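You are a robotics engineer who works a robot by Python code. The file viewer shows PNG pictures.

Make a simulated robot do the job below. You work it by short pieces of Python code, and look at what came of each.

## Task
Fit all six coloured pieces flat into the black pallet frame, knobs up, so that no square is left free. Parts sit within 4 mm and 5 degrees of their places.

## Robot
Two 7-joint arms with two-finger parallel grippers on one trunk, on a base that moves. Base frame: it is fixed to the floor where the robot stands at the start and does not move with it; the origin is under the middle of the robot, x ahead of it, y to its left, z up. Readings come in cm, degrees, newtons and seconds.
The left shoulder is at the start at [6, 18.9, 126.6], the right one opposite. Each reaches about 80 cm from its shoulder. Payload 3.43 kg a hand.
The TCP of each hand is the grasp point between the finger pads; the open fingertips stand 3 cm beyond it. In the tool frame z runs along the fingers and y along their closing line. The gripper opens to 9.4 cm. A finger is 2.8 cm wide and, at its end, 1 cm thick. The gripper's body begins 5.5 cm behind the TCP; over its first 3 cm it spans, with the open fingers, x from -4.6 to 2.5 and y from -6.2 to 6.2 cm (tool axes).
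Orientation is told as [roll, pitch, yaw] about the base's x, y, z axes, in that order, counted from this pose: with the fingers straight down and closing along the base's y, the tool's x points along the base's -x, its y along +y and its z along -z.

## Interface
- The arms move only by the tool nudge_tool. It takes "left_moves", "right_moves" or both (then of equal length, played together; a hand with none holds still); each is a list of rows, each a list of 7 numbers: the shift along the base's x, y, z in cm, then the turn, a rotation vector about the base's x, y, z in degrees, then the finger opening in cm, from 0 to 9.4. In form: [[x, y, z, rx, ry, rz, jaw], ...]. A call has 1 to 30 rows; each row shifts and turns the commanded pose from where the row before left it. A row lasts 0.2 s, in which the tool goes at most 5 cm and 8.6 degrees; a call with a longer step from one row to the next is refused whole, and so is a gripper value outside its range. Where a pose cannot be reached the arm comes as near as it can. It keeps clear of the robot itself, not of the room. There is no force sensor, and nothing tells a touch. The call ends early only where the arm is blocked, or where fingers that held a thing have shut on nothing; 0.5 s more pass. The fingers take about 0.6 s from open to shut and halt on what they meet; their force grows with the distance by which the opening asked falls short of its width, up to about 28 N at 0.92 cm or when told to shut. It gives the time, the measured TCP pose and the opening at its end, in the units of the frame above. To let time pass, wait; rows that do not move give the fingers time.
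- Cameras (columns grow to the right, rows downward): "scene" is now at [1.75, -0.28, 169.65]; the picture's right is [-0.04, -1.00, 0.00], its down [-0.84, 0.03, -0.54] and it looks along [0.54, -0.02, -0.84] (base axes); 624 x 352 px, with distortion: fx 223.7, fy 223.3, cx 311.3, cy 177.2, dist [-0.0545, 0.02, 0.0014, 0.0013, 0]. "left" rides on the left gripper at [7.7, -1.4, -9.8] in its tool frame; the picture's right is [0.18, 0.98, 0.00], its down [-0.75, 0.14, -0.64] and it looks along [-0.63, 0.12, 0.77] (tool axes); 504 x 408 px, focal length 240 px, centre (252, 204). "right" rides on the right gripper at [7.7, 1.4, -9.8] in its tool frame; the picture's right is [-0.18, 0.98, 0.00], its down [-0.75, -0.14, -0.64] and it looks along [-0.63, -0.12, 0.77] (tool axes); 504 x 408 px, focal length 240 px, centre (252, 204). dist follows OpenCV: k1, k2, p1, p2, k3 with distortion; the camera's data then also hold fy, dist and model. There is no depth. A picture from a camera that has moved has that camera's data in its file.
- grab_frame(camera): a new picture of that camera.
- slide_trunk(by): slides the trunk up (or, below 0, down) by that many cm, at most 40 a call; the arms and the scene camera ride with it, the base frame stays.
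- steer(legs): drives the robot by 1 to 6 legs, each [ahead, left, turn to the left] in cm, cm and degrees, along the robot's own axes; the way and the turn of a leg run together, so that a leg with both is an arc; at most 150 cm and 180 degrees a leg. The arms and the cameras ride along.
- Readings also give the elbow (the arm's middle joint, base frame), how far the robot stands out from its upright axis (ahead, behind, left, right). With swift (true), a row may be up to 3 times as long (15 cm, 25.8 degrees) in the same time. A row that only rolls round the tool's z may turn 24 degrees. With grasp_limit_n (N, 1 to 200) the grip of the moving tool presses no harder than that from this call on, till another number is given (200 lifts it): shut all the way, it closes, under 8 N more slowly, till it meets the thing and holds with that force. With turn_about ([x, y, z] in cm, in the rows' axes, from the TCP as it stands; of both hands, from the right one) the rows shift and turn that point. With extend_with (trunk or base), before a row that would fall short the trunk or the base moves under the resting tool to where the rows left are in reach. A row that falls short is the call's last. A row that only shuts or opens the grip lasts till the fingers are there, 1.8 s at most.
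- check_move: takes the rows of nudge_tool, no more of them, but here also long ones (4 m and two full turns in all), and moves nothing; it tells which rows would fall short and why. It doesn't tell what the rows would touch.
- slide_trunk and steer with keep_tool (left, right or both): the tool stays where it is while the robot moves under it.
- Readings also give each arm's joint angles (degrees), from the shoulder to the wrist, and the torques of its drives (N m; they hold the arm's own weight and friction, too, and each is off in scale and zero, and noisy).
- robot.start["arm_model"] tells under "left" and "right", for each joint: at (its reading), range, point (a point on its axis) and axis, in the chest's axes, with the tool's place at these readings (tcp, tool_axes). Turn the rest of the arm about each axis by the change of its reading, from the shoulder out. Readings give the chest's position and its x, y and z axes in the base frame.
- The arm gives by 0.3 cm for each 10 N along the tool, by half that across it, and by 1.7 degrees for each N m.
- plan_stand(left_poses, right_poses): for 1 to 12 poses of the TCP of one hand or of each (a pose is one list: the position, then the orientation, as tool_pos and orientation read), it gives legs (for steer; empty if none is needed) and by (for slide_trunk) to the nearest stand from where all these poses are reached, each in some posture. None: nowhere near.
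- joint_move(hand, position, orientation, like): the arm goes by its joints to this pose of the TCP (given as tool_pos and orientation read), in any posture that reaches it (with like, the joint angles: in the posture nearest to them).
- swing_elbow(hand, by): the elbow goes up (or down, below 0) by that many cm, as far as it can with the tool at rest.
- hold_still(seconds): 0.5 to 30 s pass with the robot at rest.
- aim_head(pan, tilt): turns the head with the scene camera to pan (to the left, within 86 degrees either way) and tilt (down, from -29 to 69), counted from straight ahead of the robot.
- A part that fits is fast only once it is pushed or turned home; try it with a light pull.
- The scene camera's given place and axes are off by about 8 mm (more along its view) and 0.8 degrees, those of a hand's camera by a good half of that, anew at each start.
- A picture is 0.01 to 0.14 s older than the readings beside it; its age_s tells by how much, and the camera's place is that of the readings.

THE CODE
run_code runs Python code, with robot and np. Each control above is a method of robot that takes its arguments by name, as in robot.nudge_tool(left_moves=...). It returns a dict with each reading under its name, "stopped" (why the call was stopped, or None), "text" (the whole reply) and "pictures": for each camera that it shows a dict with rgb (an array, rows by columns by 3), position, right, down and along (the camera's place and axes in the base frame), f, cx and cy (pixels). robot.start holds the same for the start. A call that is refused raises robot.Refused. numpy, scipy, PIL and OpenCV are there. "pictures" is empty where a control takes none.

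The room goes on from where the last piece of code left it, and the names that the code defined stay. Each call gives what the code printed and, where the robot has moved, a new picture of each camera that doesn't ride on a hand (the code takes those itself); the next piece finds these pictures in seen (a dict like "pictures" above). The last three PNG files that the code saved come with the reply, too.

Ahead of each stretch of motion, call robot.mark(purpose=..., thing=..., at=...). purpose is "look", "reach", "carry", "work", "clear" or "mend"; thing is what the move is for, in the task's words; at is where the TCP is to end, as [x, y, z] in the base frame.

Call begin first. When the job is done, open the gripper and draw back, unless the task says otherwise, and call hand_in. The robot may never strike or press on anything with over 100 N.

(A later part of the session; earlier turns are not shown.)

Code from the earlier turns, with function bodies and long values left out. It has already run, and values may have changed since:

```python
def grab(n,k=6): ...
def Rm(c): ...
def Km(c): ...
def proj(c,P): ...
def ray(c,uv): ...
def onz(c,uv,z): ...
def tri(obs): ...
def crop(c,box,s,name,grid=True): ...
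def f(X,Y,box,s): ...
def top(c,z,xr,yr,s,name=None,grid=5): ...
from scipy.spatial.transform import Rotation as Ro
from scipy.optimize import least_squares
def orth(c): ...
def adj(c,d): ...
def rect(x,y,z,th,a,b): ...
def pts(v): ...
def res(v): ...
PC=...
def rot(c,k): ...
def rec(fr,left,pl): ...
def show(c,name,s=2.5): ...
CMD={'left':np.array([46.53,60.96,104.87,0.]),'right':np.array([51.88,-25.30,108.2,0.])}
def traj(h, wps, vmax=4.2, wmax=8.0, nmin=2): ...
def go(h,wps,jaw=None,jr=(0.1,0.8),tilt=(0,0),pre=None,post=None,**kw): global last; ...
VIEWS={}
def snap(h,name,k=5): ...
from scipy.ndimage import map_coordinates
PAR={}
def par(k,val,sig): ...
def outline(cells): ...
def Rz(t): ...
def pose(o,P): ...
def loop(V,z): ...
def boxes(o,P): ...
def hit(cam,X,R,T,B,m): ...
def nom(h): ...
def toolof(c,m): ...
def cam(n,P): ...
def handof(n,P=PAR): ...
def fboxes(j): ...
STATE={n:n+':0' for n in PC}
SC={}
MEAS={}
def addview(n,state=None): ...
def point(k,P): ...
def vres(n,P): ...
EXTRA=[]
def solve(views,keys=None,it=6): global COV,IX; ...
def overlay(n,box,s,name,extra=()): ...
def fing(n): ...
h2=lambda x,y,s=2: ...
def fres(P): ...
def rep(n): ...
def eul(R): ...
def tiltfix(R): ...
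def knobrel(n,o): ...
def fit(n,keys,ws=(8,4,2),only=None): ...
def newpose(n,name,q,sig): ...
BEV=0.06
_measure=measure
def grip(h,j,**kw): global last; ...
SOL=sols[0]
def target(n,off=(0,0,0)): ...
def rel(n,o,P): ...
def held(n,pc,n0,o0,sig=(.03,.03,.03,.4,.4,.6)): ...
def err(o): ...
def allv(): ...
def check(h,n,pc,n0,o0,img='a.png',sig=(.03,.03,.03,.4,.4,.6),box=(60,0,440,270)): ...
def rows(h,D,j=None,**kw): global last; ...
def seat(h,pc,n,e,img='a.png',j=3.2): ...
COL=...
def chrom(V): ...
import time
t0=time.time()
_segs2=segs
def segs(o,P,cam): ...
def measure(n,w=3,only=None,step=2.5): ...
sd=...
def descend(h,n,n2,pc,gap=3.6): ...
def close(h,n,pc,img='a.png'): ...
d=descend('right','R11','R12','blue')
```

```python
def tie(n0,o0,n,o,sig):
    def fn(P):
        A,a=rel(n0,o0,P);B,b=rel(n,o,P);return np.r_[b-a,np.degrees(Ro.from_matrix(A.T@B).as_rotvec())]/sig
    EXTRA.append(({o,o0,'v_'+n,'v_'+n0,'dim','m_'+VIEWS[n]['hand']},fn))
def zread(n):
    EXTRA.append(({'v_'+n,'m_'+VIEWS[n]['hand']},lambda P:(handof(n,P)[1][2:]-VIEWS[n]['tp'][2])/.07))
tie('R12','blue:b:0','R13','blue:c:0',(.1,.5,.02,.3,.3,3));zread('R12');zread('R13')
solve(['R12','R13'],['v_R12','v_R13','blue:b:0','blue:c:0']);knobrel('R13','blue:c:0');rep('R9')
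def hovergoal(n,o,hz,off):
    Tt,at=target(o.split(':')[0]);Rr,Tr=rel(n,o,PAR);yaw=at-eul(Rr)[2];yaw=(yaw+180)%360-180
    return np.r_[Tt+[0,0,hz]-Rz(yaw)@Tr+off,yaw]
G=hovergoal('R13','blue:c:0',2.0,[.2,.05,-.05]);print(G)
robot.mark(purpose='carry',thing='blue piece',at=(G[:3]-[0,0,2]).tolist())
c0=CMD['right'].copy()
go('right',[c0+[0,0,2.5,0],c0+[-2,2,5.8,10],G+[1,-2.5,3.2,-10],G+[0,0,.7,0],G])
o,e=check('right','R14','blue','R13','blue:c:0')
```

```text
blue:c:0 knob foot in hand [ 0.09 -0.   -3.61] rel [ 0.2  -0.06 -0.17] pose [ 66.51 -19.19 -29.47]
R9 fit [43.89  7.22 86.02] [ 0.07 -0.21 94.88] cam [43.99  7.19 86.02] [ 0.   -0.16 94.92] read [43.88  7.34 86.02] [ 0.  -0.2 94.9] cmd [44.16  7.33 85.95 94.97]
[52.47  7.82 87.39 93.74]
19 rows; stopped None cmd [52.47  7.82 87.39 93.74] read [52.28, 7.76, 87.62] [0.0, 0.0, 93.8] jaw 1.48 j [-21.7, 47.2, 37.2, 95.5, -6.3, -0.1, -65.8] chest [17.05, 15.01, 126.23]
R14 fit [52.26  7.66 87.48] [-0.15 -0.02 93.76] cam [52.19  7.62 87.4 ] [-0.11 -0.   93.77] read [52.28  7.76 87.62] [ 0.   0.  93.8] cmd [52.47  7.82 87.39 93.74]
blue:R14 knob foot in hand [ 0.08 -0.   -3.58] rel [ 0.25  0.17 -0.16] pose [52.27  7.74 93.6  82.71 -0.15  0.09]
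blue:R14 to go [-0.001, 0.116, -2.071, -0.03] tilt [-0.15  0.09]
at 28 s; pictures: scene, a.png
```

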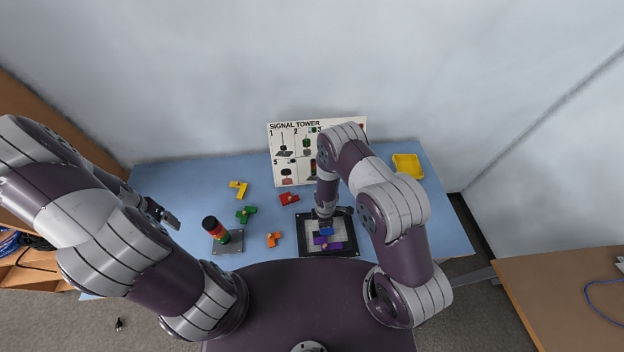

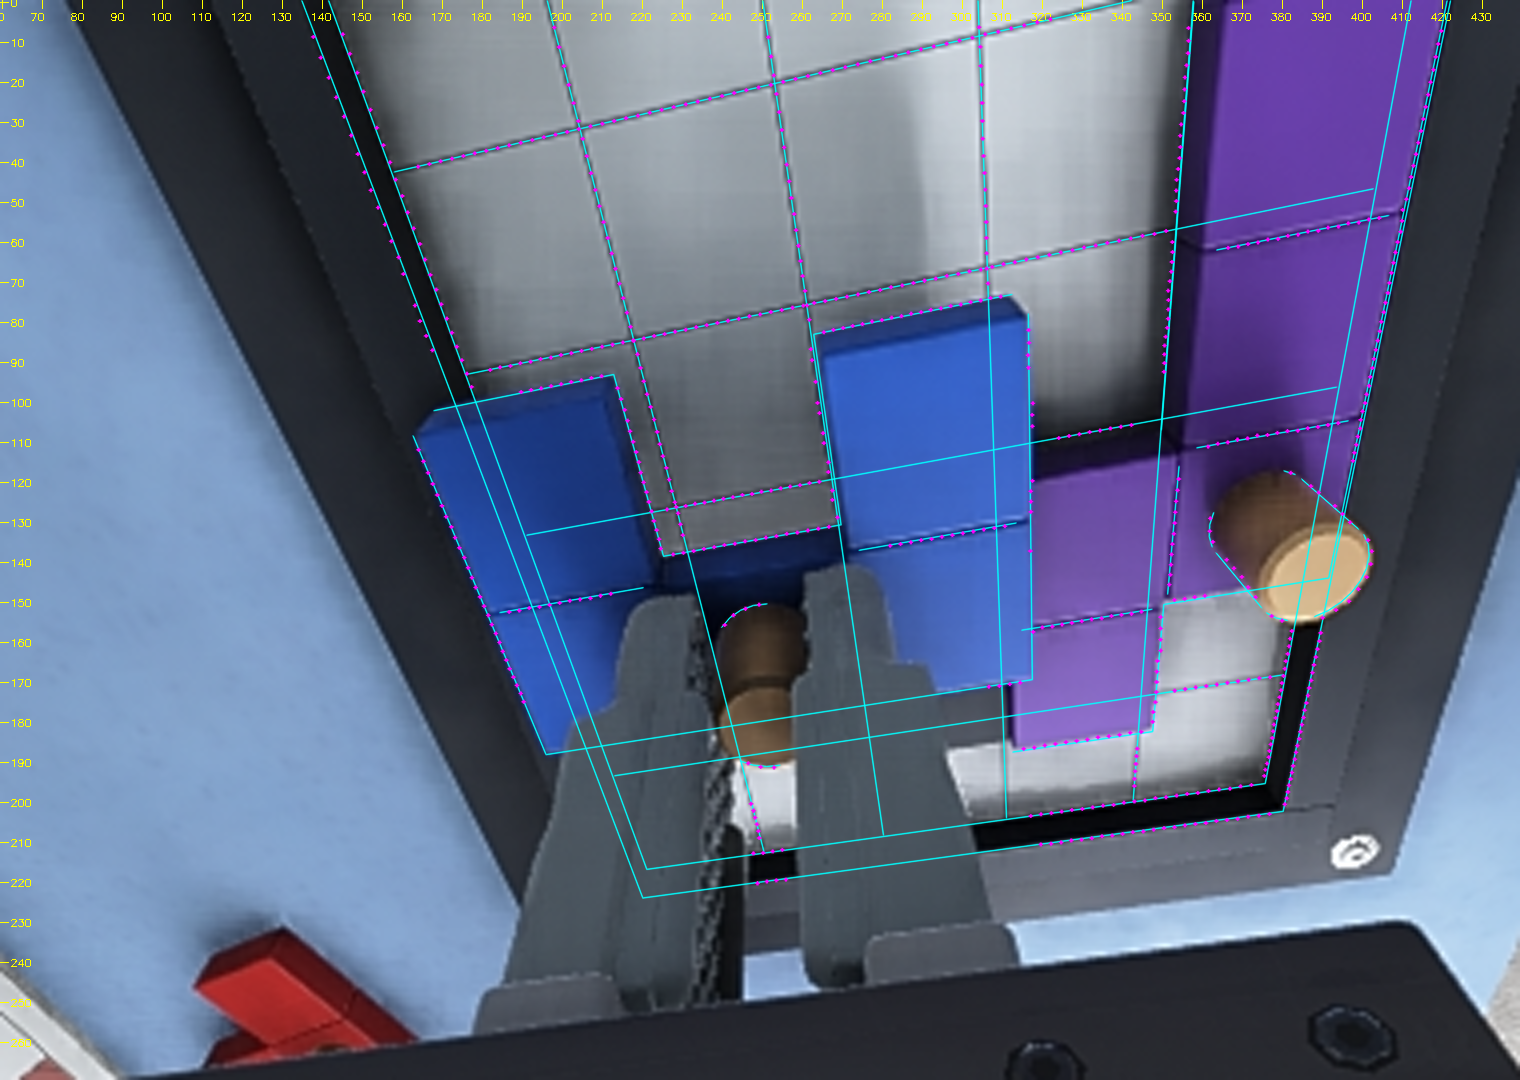

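```python
def glob(k=1):
    for it in range(k):
        sd=solve(allv(),it=3)
        for n in allv(): measure(n,2)
    sd=solve(allv(),it=3)
    for k in('dim','pal','blk','m_right','m_left'):print(k,np.round(PAR[k],3).tolist())
    for x in STATE.values():
        if x.endswith(':p'):err(x)
glob();e=err(o)
rows('right',[[(e[0]+.02)*.6,(e[1]-.03)*.6,-.35,0],[(e[0]+.02)*.4,(e[1]-.03)*.4,e[2]+1.35+.35,0]])
o,e=check('right','R15','blue','R14',o,img=None)
```

```text
dim [2.798, 0.039, 1.195, 0.813, 1.989, 79.85]
pal [49.543, 6.276, 3.573, 80.657, 0.964, 0.037]
blk [0.058]
m_right [0.051, 0.129, 0.027, 0.019, -0.17, -0.215]
m_left [0.028, -0.024, -0.143, 0.065, -0.343, -0.099]
purple:p to go [-0.047, -0.117, 0.0, -0.028] tilt [-0. -0.]
blue:R14 to go [0.001, 0.113, -2.059, -0.075] tilt [-0.14  0.18]
stopped None cmd [52.49  7.9  86.68 93.74] read [52.14, 7.78, 86.68] [0.0, -0.3, 93.7] jaw 1.48 tq [-0.15, -11.92, -7.65, -0.67, -0.13, -0.06, 0.03]
R15 fit [52.2   7.72 86.69] [ 0.04 -0.22 93.74] cam [52.18  7.69 86.7 ] [ 0.07 -0.2  93.72] read [52.14  7.78 86.68] [ 0.  -0.3 93.7] cmd [52.49  7.9  86.68 93.74]
blue:R15 knob foot in hand [ 0.07 -0.01 -3.55] rel [ 0.48  0.22 -0.05] pose [52.19  7.8  93.69 81.94 -0.04  0.52]
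blue:R15 to go [0.059, 0.044, -1.287, -0.118] tilt [-0.04  0.52]
at 29 s; pictures: scene
```

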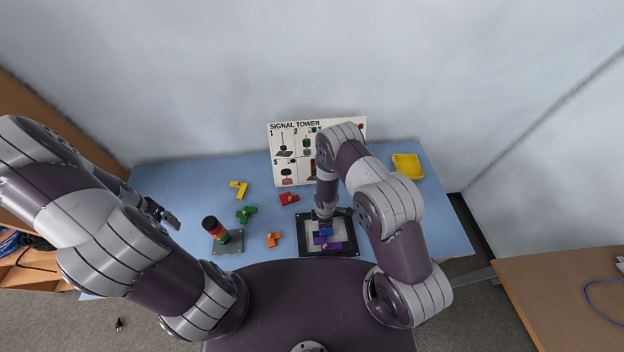

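```python
rows('right',[[.08,0,0,0],[0,0,-.2,0],[0,0,-.25,0],[0,0,-.3,0]])
o,e=check('right','R16','blue','R13','blue:c:0',sig=(.05,.03,.05,.5,.5,1))
```

```text
stopped None cmd [52.57  7.9  85.93 93.74] read [52.27, 7.68, 86.04] [0.1, -0.3, 93.7] jaw 1.48 tq [-0.04, -13.03, -6.92, -1.45, 0.01, -0.08, -0.07]
R16 fit [52.29  7.69 85.95] [ 0.02 -0.28 93.72] cam [52.25  7.7  85.89] [ 0.02 -0.2  93.68] read [52.27  7.68 86.04] [ 0.1 -0.3 93.7] cmd [52.57  7.9  85.93 93.74]
blue:R16 knob foot in hand [ 0.08  0.   -3.56] rel [ 0.01  0.13 -0.27] pose [52.28  7.79 93.45 81.2   0.15  0.04]
blue:R16 to go [-0.03, 0.055, -0.538, 0.121] tilt [0.15 0.04]
at 30 s; pictures: scene, a.png
```

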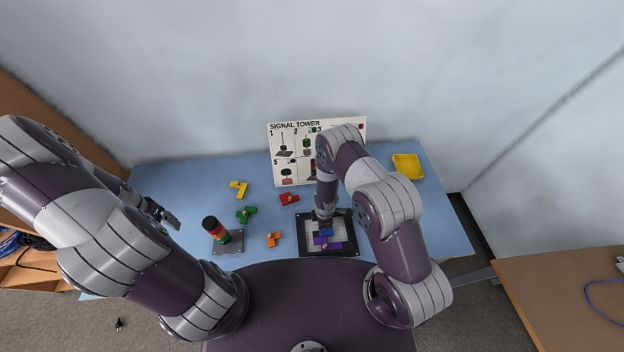

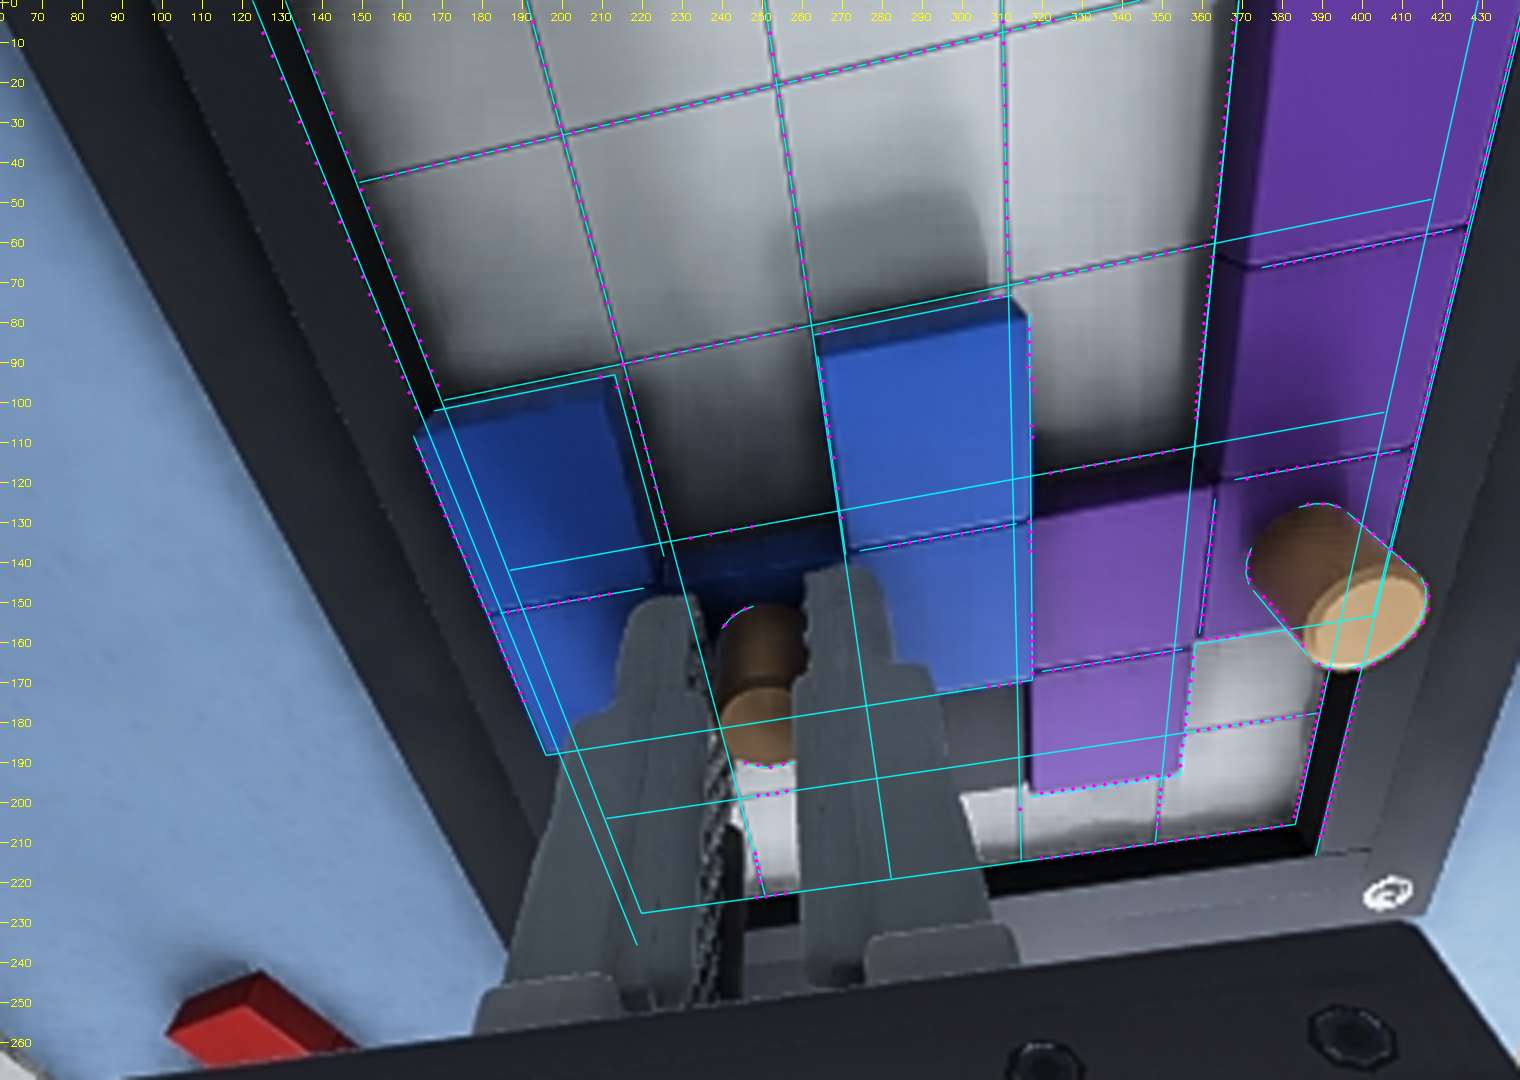

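```python
def release(h,pc,n,img='a.png',j=3.2):
    robot.mark(purpose='clear',thing=pc+' piece',at=(CMD[h][:3]+[0,0,4]).tolist())
    grip(h,j)
    Tt,at=target(pc);o=pc+':p';par(o,[Tt[0],Tt[1],at],[1,1,5]);STATE[pc]=o
    snap(h,n);addview(n);pl=[x for x in SC[n] if x.endswith(':p')]
    fit(n,['v_'+n,o],only=['pal']+pl,ws=(6,3,2,2));rep(n);knobrel(n,o);err(o)
    if img:overlay(n,(60,0,440,270),4,img)
rows('right',[[-.01,.035,-.3,.1],[0,0,-.22,0]])
o,e=check('right','R17','blue','R13','blue:c:0',sig=(.05,.03,.05,.5,.5,1),img=None)
if np.abs(e[:2]).max()<.07 and e[2]>-.12: release('right','blue','R18')
```

```text
stopped None cmd [52.56  7.94 85.41 93.84] read [52.27, 7.82, 85.54] [0.0, -0.3, 93.6] jaw 1.48 tq [-0.09, -11.69, -7.17, -0.86, -0.1, -0.07, 0.01]
R17 fit [52.29  7.8  85.43] [-0.05 -0.34 93.68] cam [52.19  7.76 85.49] [ 0.03 -0.2  93.71] read [52.27  7.82 85.54] [ 0.  -0.3 93.6] cmd [52.56  7.94 85.41 93.84]
blue:R17 knob foot in hand [ 0.08  0.01 -3.55] rel [ 0.16  0.04 -0.19] pose [52.27  7.9  93.49 80.69  0.29  0.13]
blue:R17 to go [-0.024, -0.056, -0.032, 0.081] tilt [0.29 0.13]
stopped None [52.24, 7.8, 85.56] [0.1, -0.2, 93.6] jaw 3.16 31.6
R18 fit [52.26  7.77 85.46] [ 0.02 -0.3  93.68] cam [52.17  7.74 85.51] [ 0.1  -0.16 93.71] read [52.24  7.8  85.56] [ 0.1 -0.2 93.6] cmd [52.56  7.94 85.41 93.84]
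blue:p knob foot in hand [ 0.   -0.01 -3.6 ] rel [-0.03  0.3  -0.71] pose [52.26  7.79 92.97]
blue:p to go [-0.012, 0.058, 0.0, 0.604] tilt [-0. -0.]
at 32 s; pictures: scene, a.png
```

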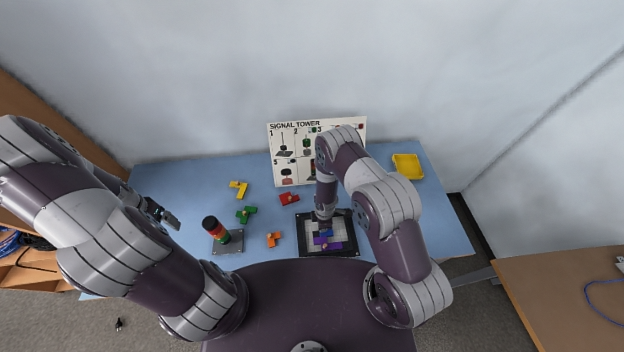

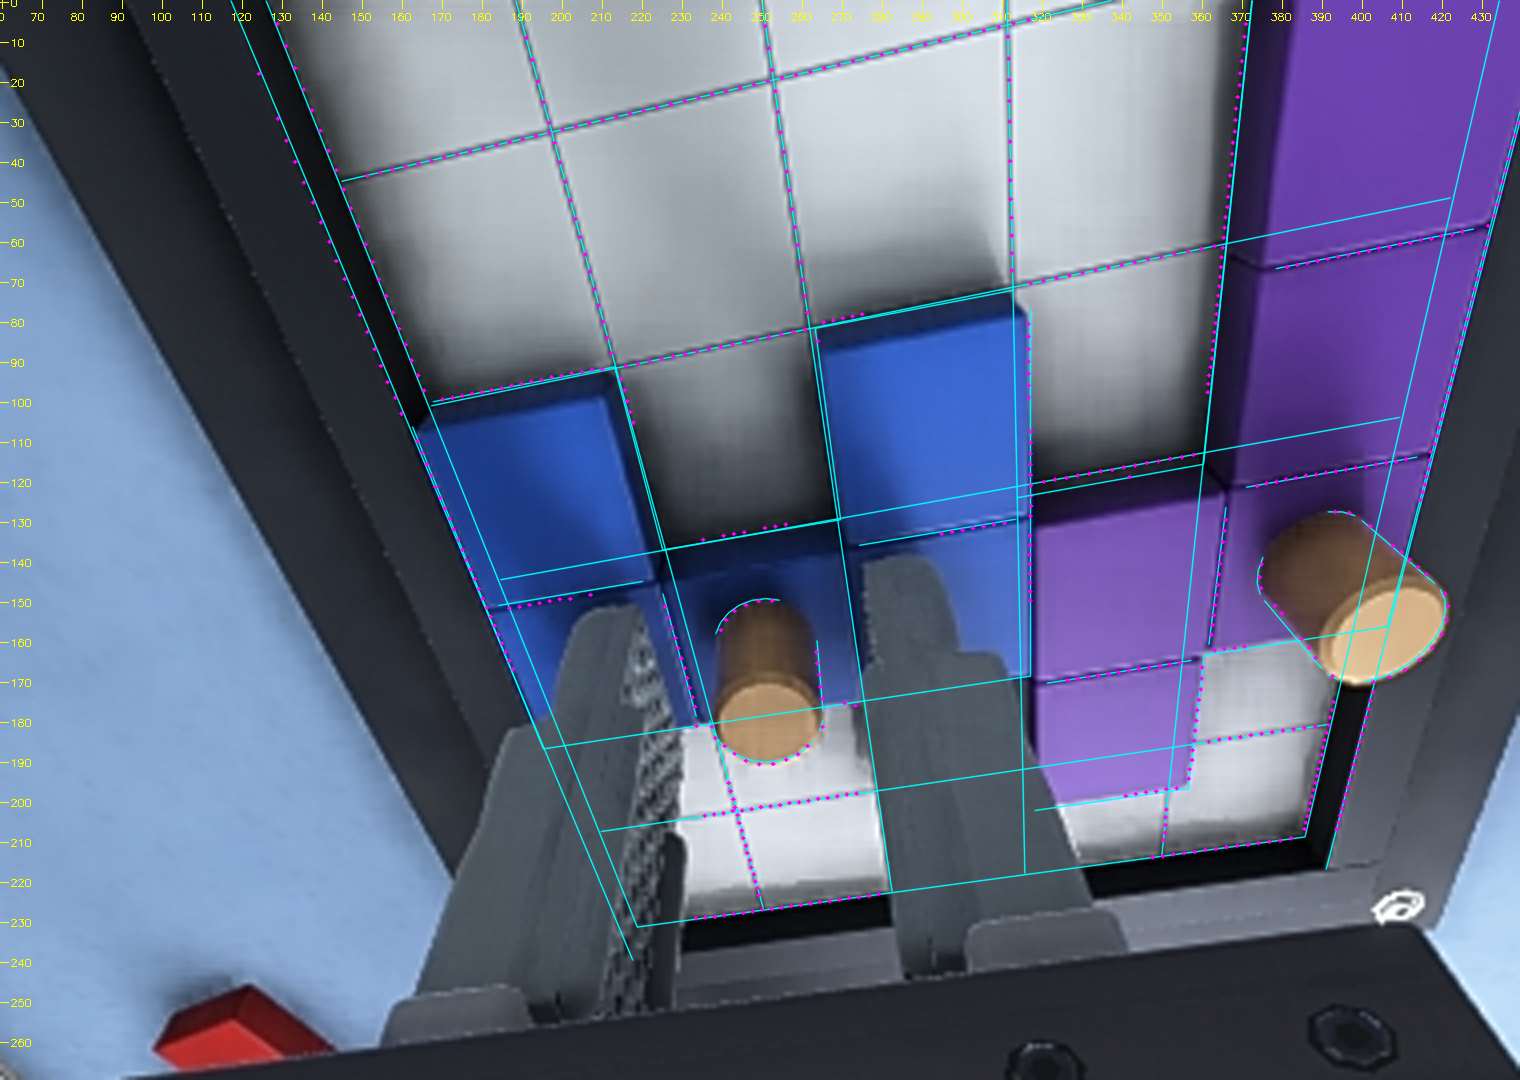

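```python
c0=CMD['right'].copy()
robot.mark(purpose='clear',thing='blue piece',at=[49,-26,100])
go('right',[c0+[0,0,3.2,0],c0+[-.5,-6,8.5,-12],[49,-26,100,40]])
S2=snap('scene','S2');crop(S2,(270,150,480,290),8,'b.png');
q=PAR['yellow:0'];print(q)
robot.mark(purpose='reach',thing='yellow piece',at=[q[0],q[1],84.6])
go('left',[[62,55,100,-7],[q[0]-1,q[1]+.7,91.5,q[2]],[q[0]+.2,q[1]+.1,88.3,q[2]]],jaw=4.0,jr=(.05,.6))
snap('left','L2');addview('L2');fit('L2',['v_L2','yellow:0'],only=['yellow:0'],ws=(10,6,3,2));rep('L2');d=knobrel('L2','yellow:0');print(d)
overlay('L2',(60,0,440,270),4,'a.png',fing('L2'))
```

```text
12 rows; stopped None cmd [ 49. -26. 100.  40.] read [48.65, -26.19, 100.16] [-0.2, -0.3, 40.0] jaw 3.16 j [41.2, 26.5, 33.7, 102.7, 1.2, 16.9, -82.3] chest [16.98, 14.88, 126.34]
[ 75.26  45.37 -15.45]
12 rows; stopped None cmd [ 75.46  45.47  88.3  -15.45] read [75.32, 45.38, 88.48] [0.1, 0.2, -15.7] jaw 3.91 j [12.5, 83.1, 4.1, 47.5, -0.1, 45.4, -28.1] chest [17.33, 14.75, 126.4]
L2 fit [75.24 45.41 88.44] [  0.04   0.31 -15.61] cam [75.24 45.41 88.45] [  0.04   0.28 -15.61] read [75.32 45.38 88.48] [  0.1   0.2 -15.7] cmd [ 75.46  45.47  88.3  -15.45]
yellow:0 knob foot in hand [-0.18  0.01 -7.4 ] rel [-0.06 -0.3   2.89] pose [ 75.03  45.48 -12.72]
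[-0.2   0.07 -7.4 ]
at 38 s; pictures: scene, b.png, a.png
```

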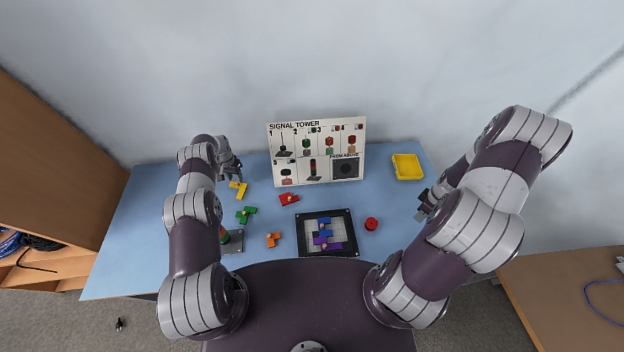

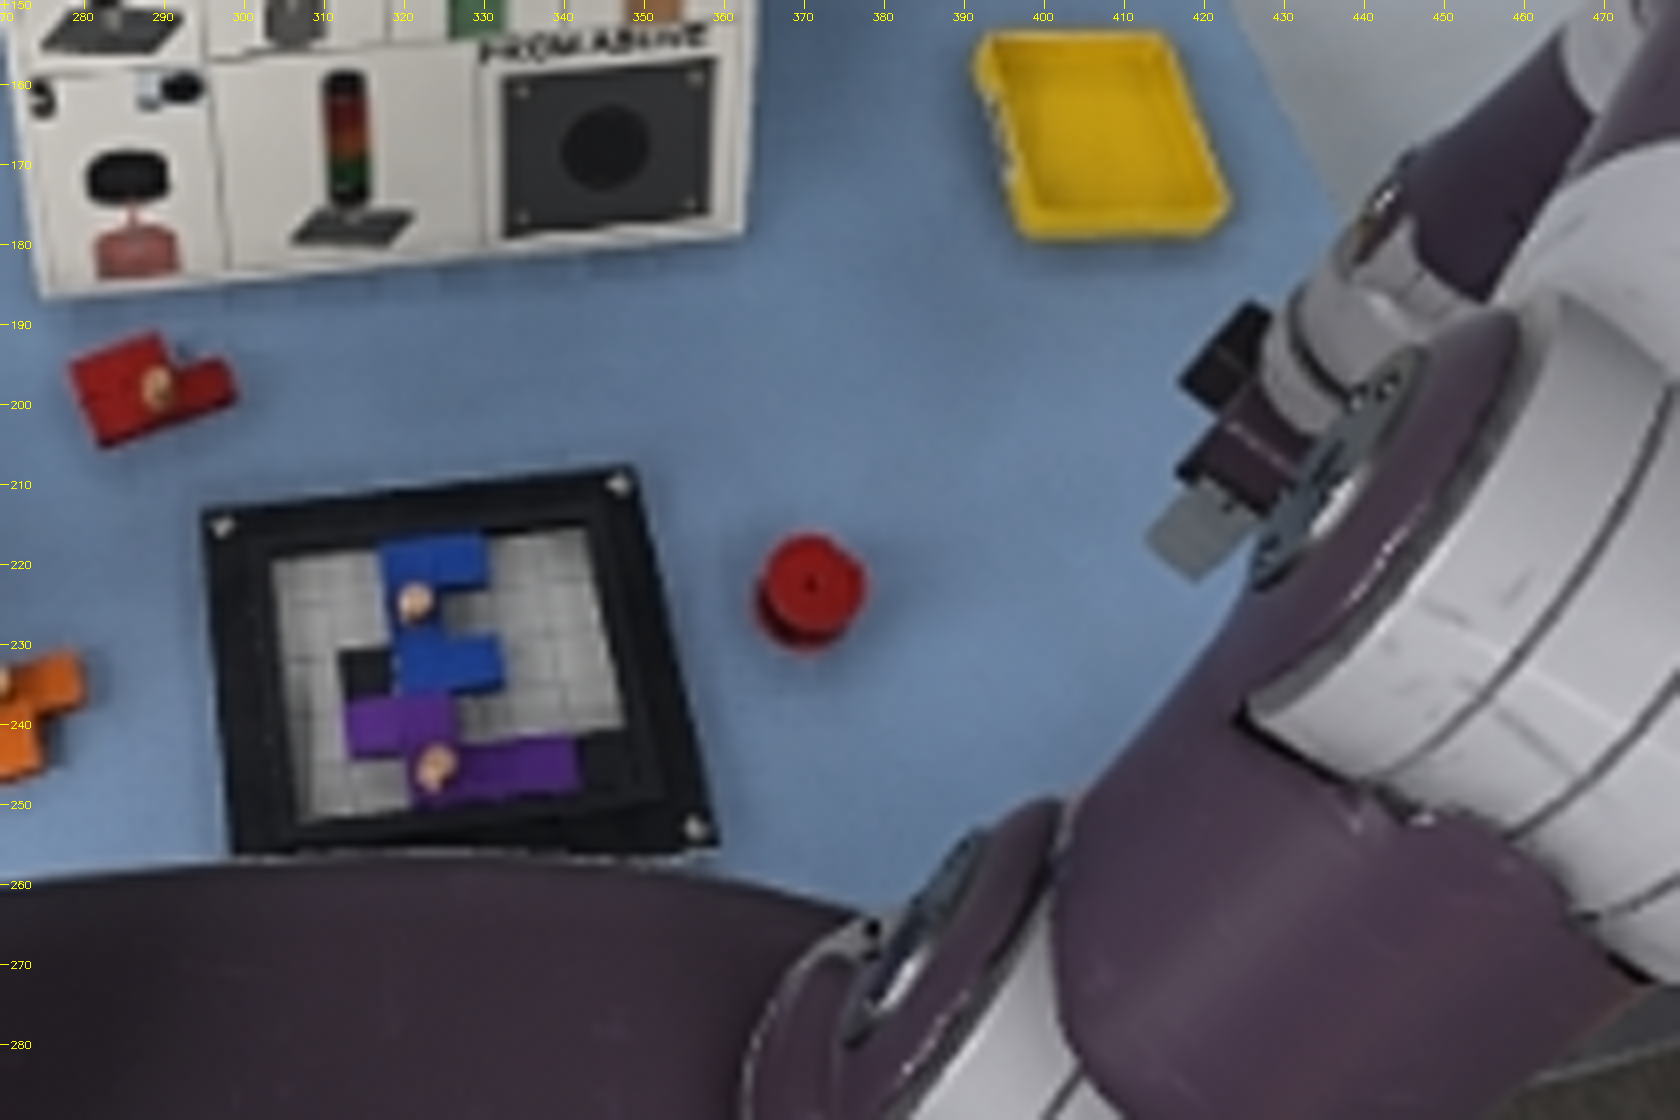

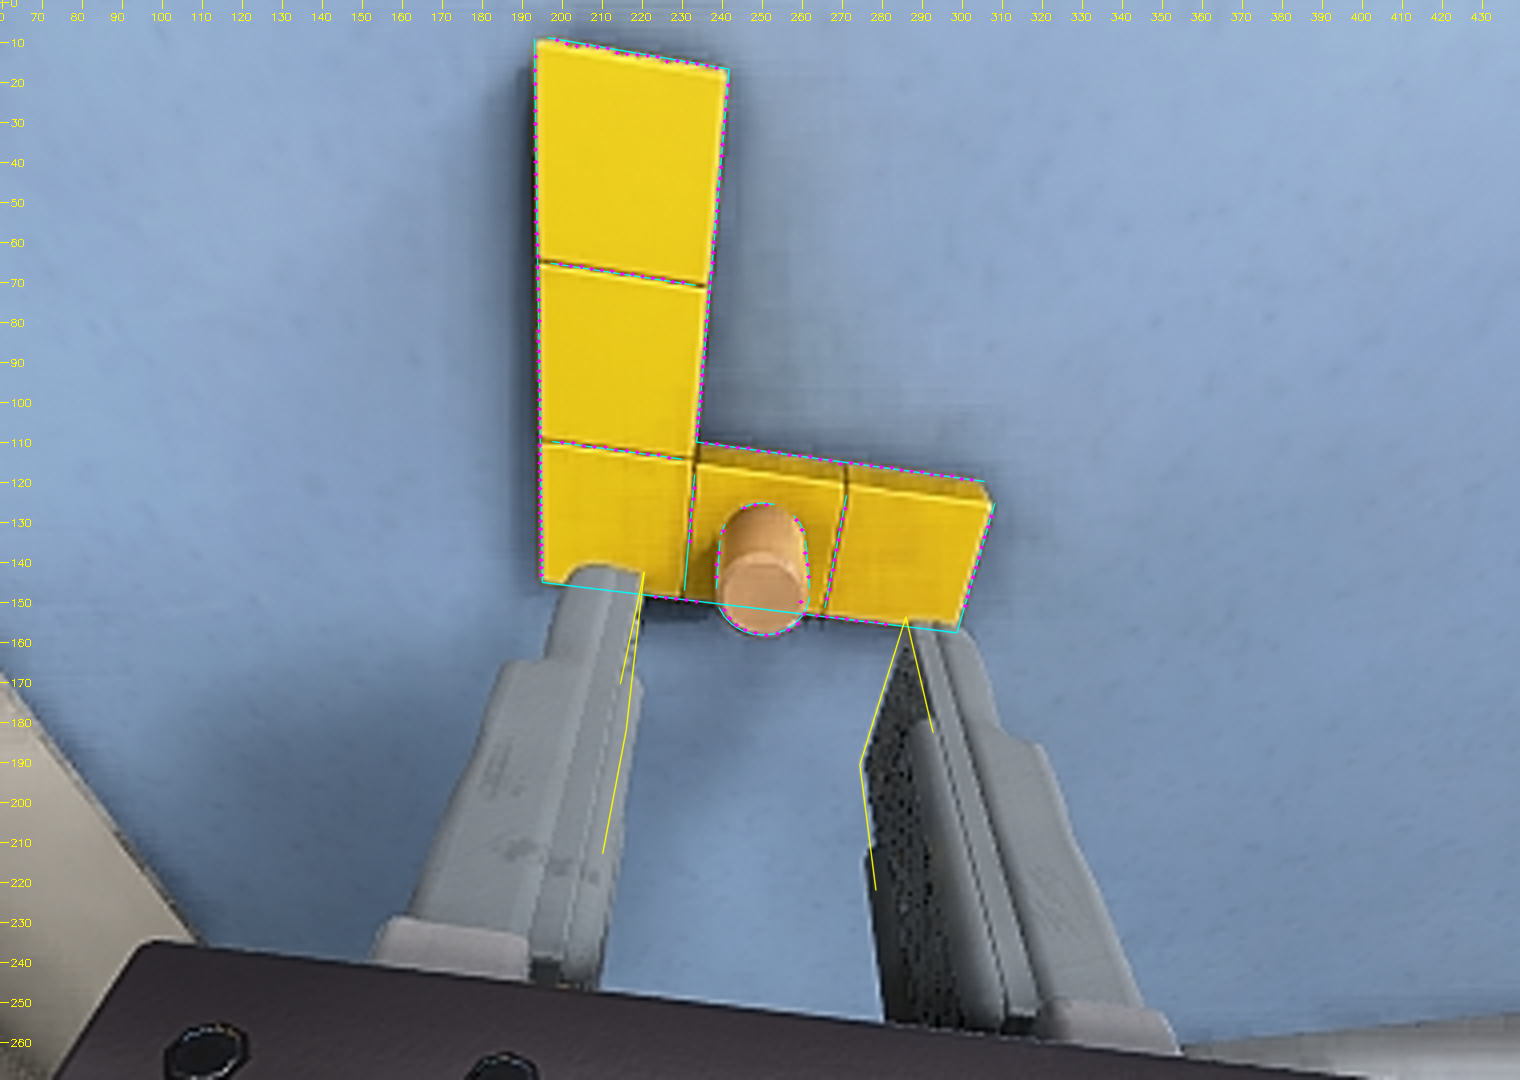

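```python
def descend(h,n,n2,pc,gap=3.58,dyaw=0):
    o=STATE[pc];d=knobrel(n,o)
    go(h,[CMD[h]+[d[0],d[1],d[2]+gap,dyaw]],vmax=1.4)
    snap(h,n2);addview(n2);o2=pc+':b:0';newpose(n2,o2,PAR[o],[2,2,10]);fit(n2,['v_'+n2,o2],only=[o2]);rep(n2);knobrel(n2,o2)
    return rel(n2,o2,PAR)[1]
def pick(h,n,n2,n3,pc,dyaw=0):
    d=descend(h,n,n2,pc,dyaw=dyaw)
    m=len(MEAS[n2].get(pc+':b:0',[[]])[0]);print('samples',m)
    if abs(d[1])<.25 and abs(d[0])<.4 and m>50:
        o=close(h,n3,pc);tie(n2,pc+':b:0',n3,o,(.1,.5,.02,.3,.3,3));zread(n2);zread(n3)
        solve([n2,n3],['v_'+n2,'v_'+n3,pc+':b:0',o]);knobrel(n3,o)
    else: overlay(n2,(110,0,400,260),4,'a.png');print('NOT CLOSED')
pick('left','L2','L3','L4','yellow',2.9)
```

```text
yellow:0 knob foot in hand [-0.18  0.01 -7.4 ] rel [-0.06 -0.3   2.89] pose [ 75.03  45.48 -12.72]
5 rows; stopped None cmd [ 75.26  45.54  84.48 -12.55] read [75.15, 45.47, 84.52] [0.1, 0.3, -12.8] jaw 3.91 j [12.6, 91.7, 2.1, 40.0, -0.1, 46.3, -25.3] chest [17.33, 14.75, 126.4]
L3 fit [75.09 45.44 84.55] [ -0.02   0.29 -12.72] cam [75.09 45.44 84.51] [ -0.01   0.3  -12.72] read [75.15 45.47 84.52] [  0.1   0.3 -12.8] cmd [ 75.26  45.54  84.48 -12.55]
yellow:b:0 knob foot in hand [-0.04  0.03 -3.51] rel [ 0.02 -0.29 -0.08] pose [ 75.04  45.48 -12.8 ]
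samples 216
stopped None [75.19, 45.44, 84.53] [0.2, 0.0, -12.7] jaw 1.48 40.4
L4 fit [75.15 45.4  84.59] [  0.09   0.14 -12.8 ] cam [75.15 45.4  84.62] [  0.07   0.15 -12.8 ] read [75.19 45.44 84.53] [  0.2   0.  -12.7] cmd [ 75.26  45.54  84.48 -12.55]
yellow:c:0 knob foot in hand [-0.04  0.04 -3.55] rel [-0.09 -0.14  0.19] pose [ 75.12  45.46 -12.61]
yellow:c:0 knob foot in hand [-0.04  0.04 -3.53] rel [-0.08 -0.17  0.21] pose [ 75.1   45.46 -12.59]
at 40 s; pictures: scene, a.png
```

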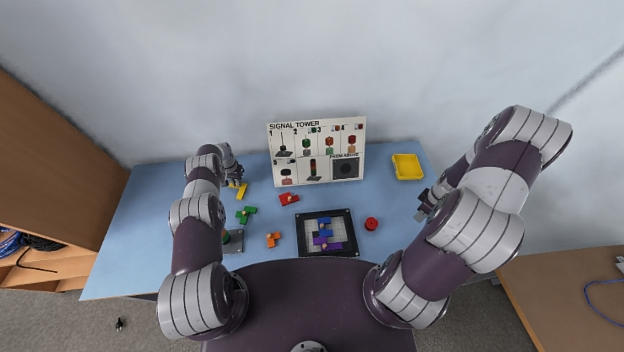

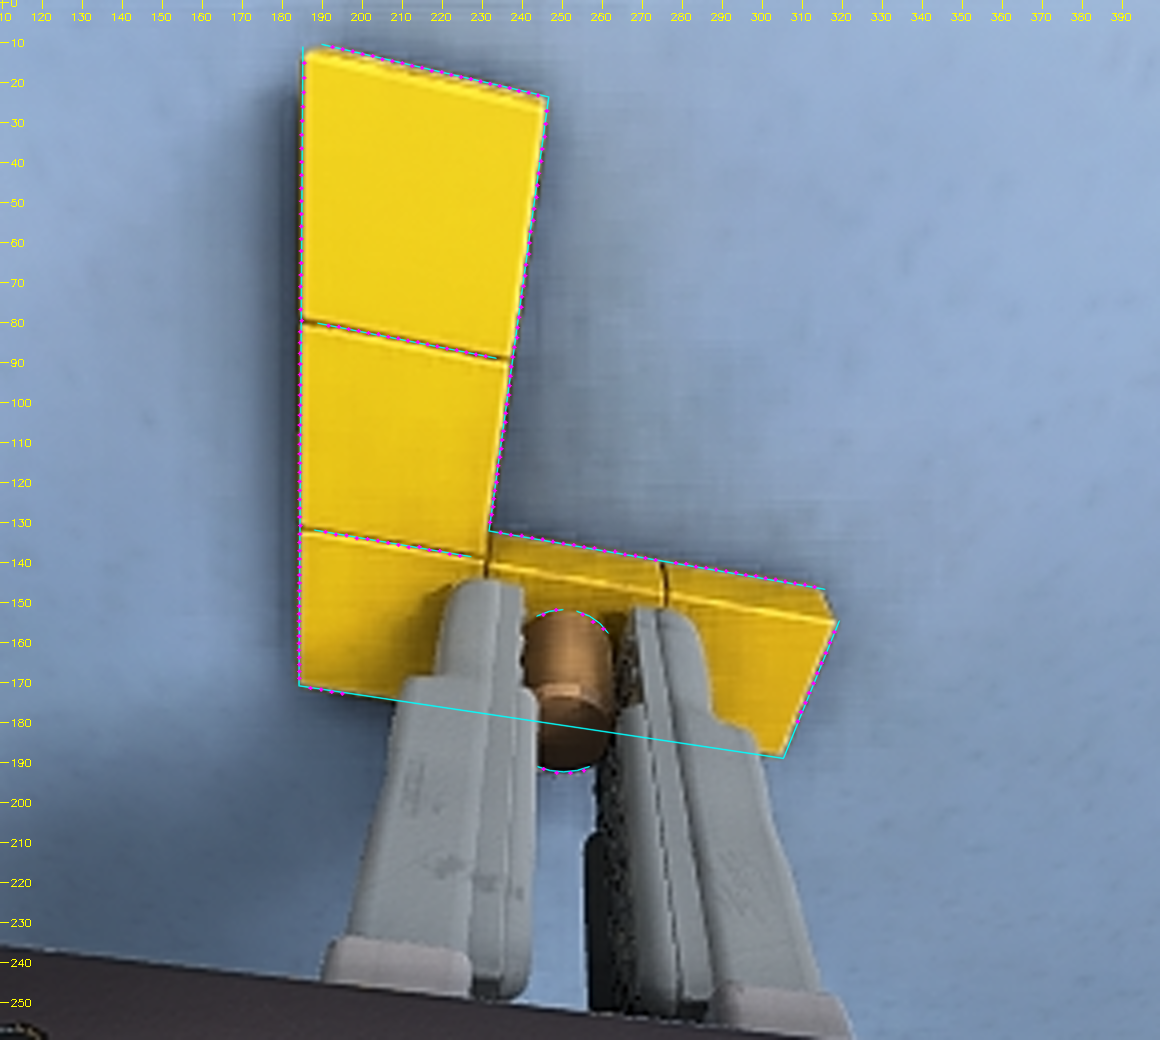

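```python
_measure3=measure
def measure(n,w=3,only=None,step=2.5):
    _measure3(n,w,only,step);cp=cam(n,PAR)['position'];M=MEAS[n]
    for o in list(M):
        if only and o not in only:continue
        S,K=segs(o,PAR,cp);I,F=M[o][:2];K=np.array(K)[I];k=np.ones(len(I),bool)
        if o=='pal':
            X=S[I,0]+(S[I,1]-S[I,0])*F[:,None]
            for o2 in SC[n]:
                if o2!='pal' and not o2.endswith(':0'): k&=~hit(cp,X,*pose(o2,PAR),boxes(o2,PAR),.25)
        elif w<=2 and not o.endswith(':0') and pose(o,PAR)[1][2]<PAR['pal'][3]+.8: k=K!='bot'
        M[o]=tuple(x[k] for x in M[o])
        if k.sum()<3: del M[o]
G=hovergoal('L4','yellow:c:0',2.0,[.2,.05,-.08]);print(G)
robot.mark(purpose='carry',thing='yellow piece',at=(G[:3]-[0,0,2]).tolist())
c0=CMD['left'].copy()
go('left',[c0+[0,0,2.5,0],c0+[-2.5,-2,6,-4],[66,35,91.3,-25],G+[1,3,3.4,5],G+[0,0,.9,0],G])
o,e=check('left','L5','yellow','L4','yellow:c:0')
```

```text
[ 50.14  -0.7   87.3  -86.64]
17 rows; stopped None cmd [ 50.14  -0.7   87.3  -86.64] read [49.83, -0.91, 87.26] [-0.3, 0.0, -86.7] jaw 1.48 j [-52.1, 63.0, 21.5, 73.2, 0.3, 22.4, -34.9] chest [17.26, 14.72, 126.43]
L5 fit [49.84 -0.89 87.33] [ -0.17   0.12 -86.71] cam [49.84 -0.75 87.32] [ -0.24   0.15 -86.7 ] read [49.83 -0.91 87.26] [ -0.3   0.  -86.7] cmd [ 50.14  -0.7   87.3  -86.64]
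yellow:L5 knob foot in hand [-0.05  0.03 -3.53] rel [-0.48 -0.02  0.15] pose [ 49.84  -0.82 -86.56  82.61   0.06   0.65]
yellow:L5 to go [0.135, 0.118, -1.949, 0.137] tilt [0.06 0.65]
at 44 s; pictures: scene, a.png
```

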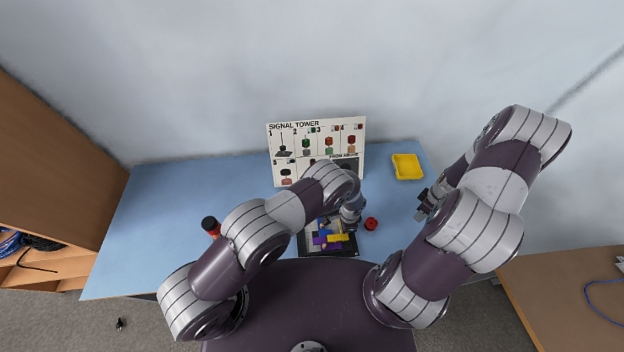

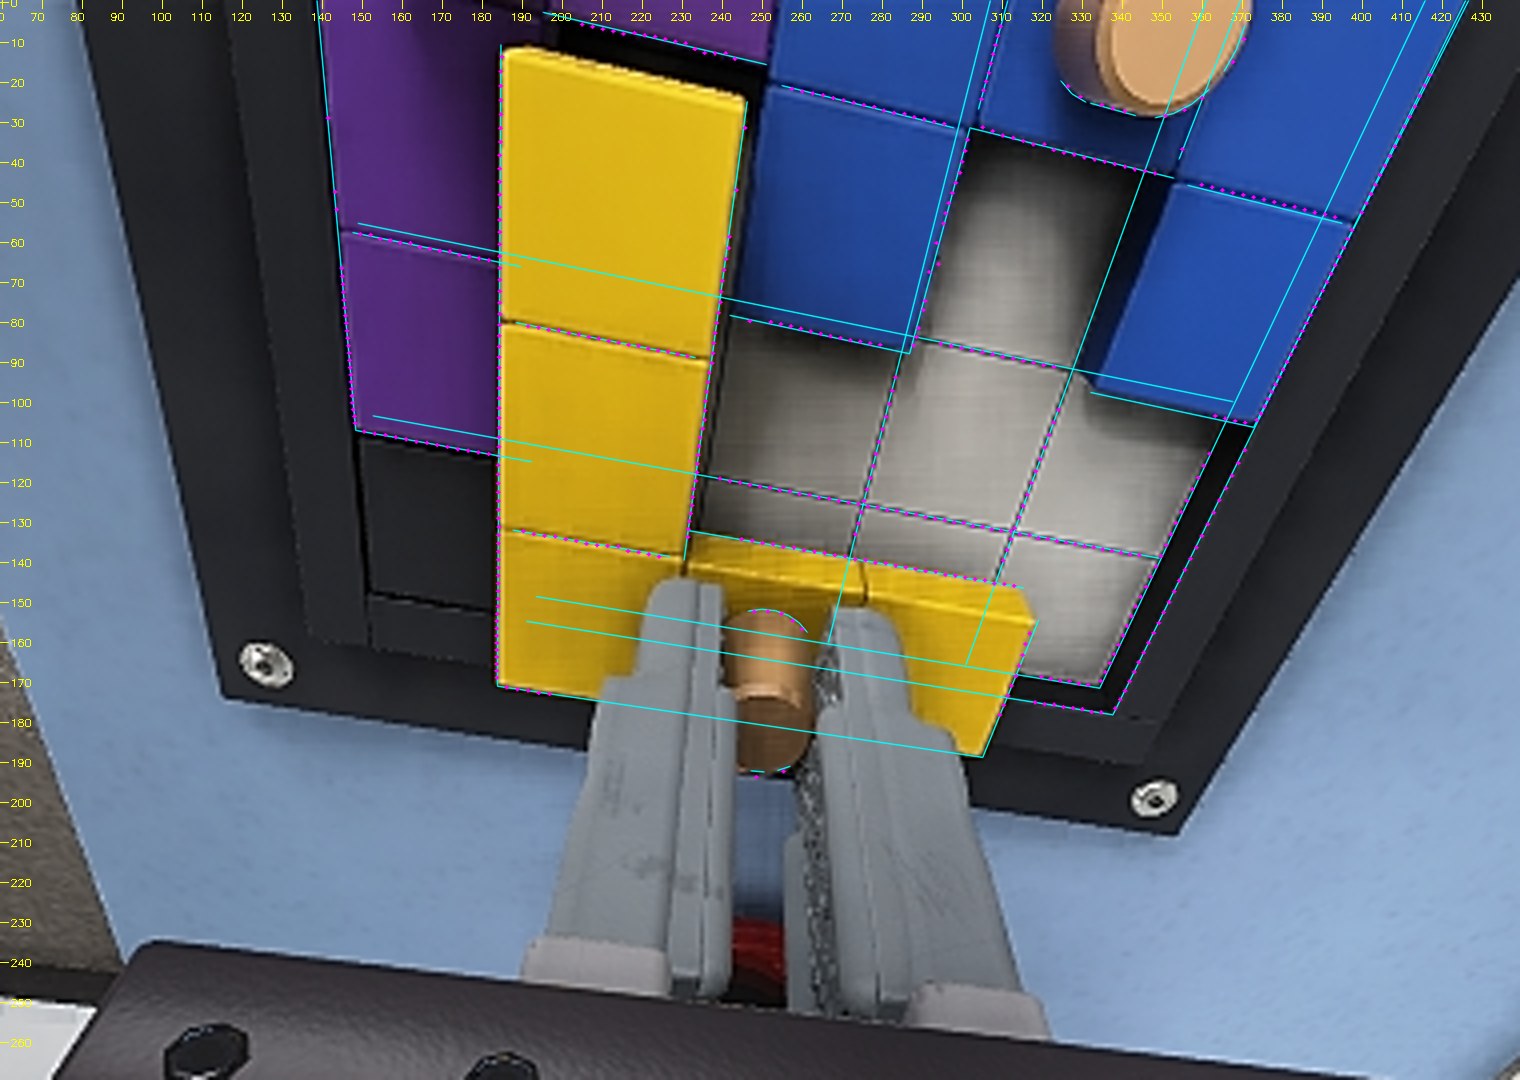

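```python
glob(2);e=err(o);knobrel('L5',o)
OWN={c:n for n in SOL for c in SOL[n][2]}
def dev(o):
    pc=o.split(':')[0];Tt,at=target(pc);Rp,Tp=pose(o,PAR);d=(Tp-Tt)@pose('pal',PAR)[0]
    return np.array([d[0],d[1],(eul(Rp)[2]-at+180)%360-180])
def gaps(pc,dv,G0=.1):
    a=PAR['dim'][0];out=[]
    def disp(n,d,p): r=(np.array(p)-SOL[n][0])*a;return d[:2]+np.radians(d[2])*np.array([-r[1],r[0]])
    for c in SOL[pc][2]:
        for d,nm in(((1,0),'+x'),((-1,0),'-x'),((0,1),'+y'),((0,-1),'-y')):
            nb=OWN.get((c[0]+d[0],c[1]+d[1]),'wall')
            if nb==pc or (nb!='wall' and not STATE[nb].endswith(':p')):continue
            for s in(-.5,.5):
                p=(c[0]+d[0]*.5-d[1]*s,c[1]+d[1]*.5+d[0]*s)
                out.append((nb+nm,G0+np.dot(d,(0 if nb=='wall' else disp(nb,dev(STATE[nb]),p))-disp(pc,np.array(dv),p))))
    return out
def pgaps(pc,dv):
    g=gaps(pc,dv);print('dev',np.round(dv,3).tolist(),{k:round(float(min(x for n,x in g if n==k)),3) for k in sorted({n for n,_ in g})})
def best(pc):
    r=least_squares(lambda dv:np.r_[[np.exp(-x/.05) for _,x in gaps(pc,dv)],dv*[3,3,.2]],np.zeros(3));pgaps(pc,r.x);return r.x
def togo(o,dv):
    d=np.array(dv)-dev(o);w=pose('pal',PAR)[0]@[d[0],d[1],0];return np.array([w[0],w[1],PAR['pal'][3]-pose(o,PAR)[1][2],d[2]])
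B=best('yellow');pgaps('yellow',dev(o));print(togo(o,B))
```

```text
dim [2.799, 0.038, 1.188, 0.809, 2.03, 79.834]
pal [49.534, 6.297, 3.575, 80.641, 0.974, 0.037]
blk [0.059]
m_right [0.046, 0.133, 0.048, 0.044, -0.184, -0.211]
m_left [-0.015, -0.015, -0.144, 0.106, -0.471, -0.156]
blue:p to go [-0.0, 0.01, 0.0, 0.201] tilt [-0. -0.]
purple:p to go [-0.033, -0.121, 0.0, -0.002] tilt [-0. -0.]
yellow:L5 to go [0.148, 0.094, -1.989, 0.061] tilt [-0.    0.67]
yellow:L5 knob foot in hand [-0.03  0.03 -3.53] rel [-0.42 -0.05  0.19] pose [ 49.82  -0.78 -86.48  82.63  -0.     0.67]
dev [0.036, 0.043, 0.158] {'blue+x': 0.06, 'purple+y': 0.18, 'purple-x': 0.076, 'wall-x': 0.133, 'wall-y': 0.131}
dev [-0.153, -0.084, -0.061] {'blue+x': 0.234, 'purple+y': 0.298, 'purple-x': -0.093, 'wall-x': -0.055, 'wall-y': 0.011}
[ 0.18  0.14 -1.99  0.22]
at 44 s; pictures: none, as the robot has not moved
```

```python
B=np.array([.036,.01,.15]);t=togo(o,B);dz=t[2]+1.42
rows('left',[[t[0]*.7,t[1]*.7,dz*.55,t[3]*.7],[t[0]*.3,t[1]*.3,dz*.45,t[3]*.3]])
o,e=check('left','L6','yellow','L4','yellow:c:0',img=None);pgaps('yellow',dev(o));print(togo(o,B))
```

```text
stopped None cmd [ 50.32  -0.59  86.73 -86.43] read [50.03, -0.73, 86.88] [-0.2, 0.2, -86.6] jaw 1.48 tq [-0.33, -14.91, -8.11, -2.74, 0.02, -0.14, -0.02]
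L6 fit [50.02 -0.7  86.87] [ -0.19   0.06 -86.58] cam [49.95 -0.77 86.87] [ -0.33   0.04 -86.57] read [50.03 -0.73 86.88] [ -0.2   0.2 -86.6] cmd [ 50.32  -0.59  86.73 -86.43]
yellow:L6 knob foot in hand [-0.03  0.03 -3.53] rel [-0.51  0.04  0.14] pose [ 50.02  -0.66 -86.44  82.16   0.06   0.7 ]
yellow:L6 to go [-0.05, -0.026, -1.519, 0.015] tilt [0.06 0.7 ]
dev [0.051, 0.022, -0.015] {'blue+x': 0.033, 'purple+y': 0.195, 'purple-x': 0.111, 'wall-x': 0.151, 'wall-y': 0.121}
[-0.01 -0.01 -1.52  0.16]
at 45 s; pictures: scene
```

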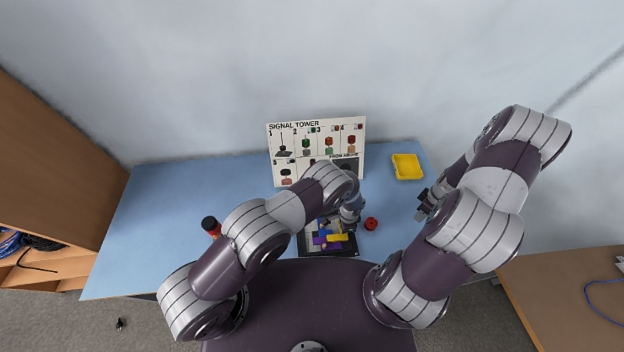

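```python
t=togo(o,B)
rows('left',[[t[0],t[1],-.15,t[3]],[0,0,-.2,0],[0,0,-.22,0],[0,0,-.25,0]])
o,e=check('left','L7','yellow','L4','yellow:c:0',sig=(.05,.03,.05,.5,1,1));pgaps('yellow',dev(o));print(togo(o,B))
```

```text
stopped None cmd [ 50.31  -0.61  85.91 -86.26] read [50.21, -0.82, 86.08] [-0.4, 0.3, -86.3] jaw 1.48 tq [0.24, -15.06, -8.55, -3.79, 0.23, -0.69, -0.02]
L7 fit [50.04 -0.75 86.03] [ -0.31   0.26 -86.26] cam [50.02 -0.76 85.96] [ -0.4    0.35 -86.32] read [50.21 -0.82 86.08] [ -0.4   0.3 -86.3] cmd [ 50.31  -0.61  85.91 -86.26]
yellow:L7 knob foot in hand [-0.03  0.02 -3.52] rel [-0.32  0.02 -0.02] pose [ 50.03  -0.7  -86.27  81.32   0.25   0.65]
yellow:L7 to go [-0.058, 0.01, -0.681, -0.15] tilt [0.25 0.65]
dev [0.057, -0.014, 0.15] {'blue+x': 0.039, 'purple+y': 0.236, 'purple-x': 0.098, 'wall-x': 0.153, 'wall-y': 0.075}
[-0.02  0.02 -0.68  0.  ]
at 46 s; pictures: scene, a.png
```

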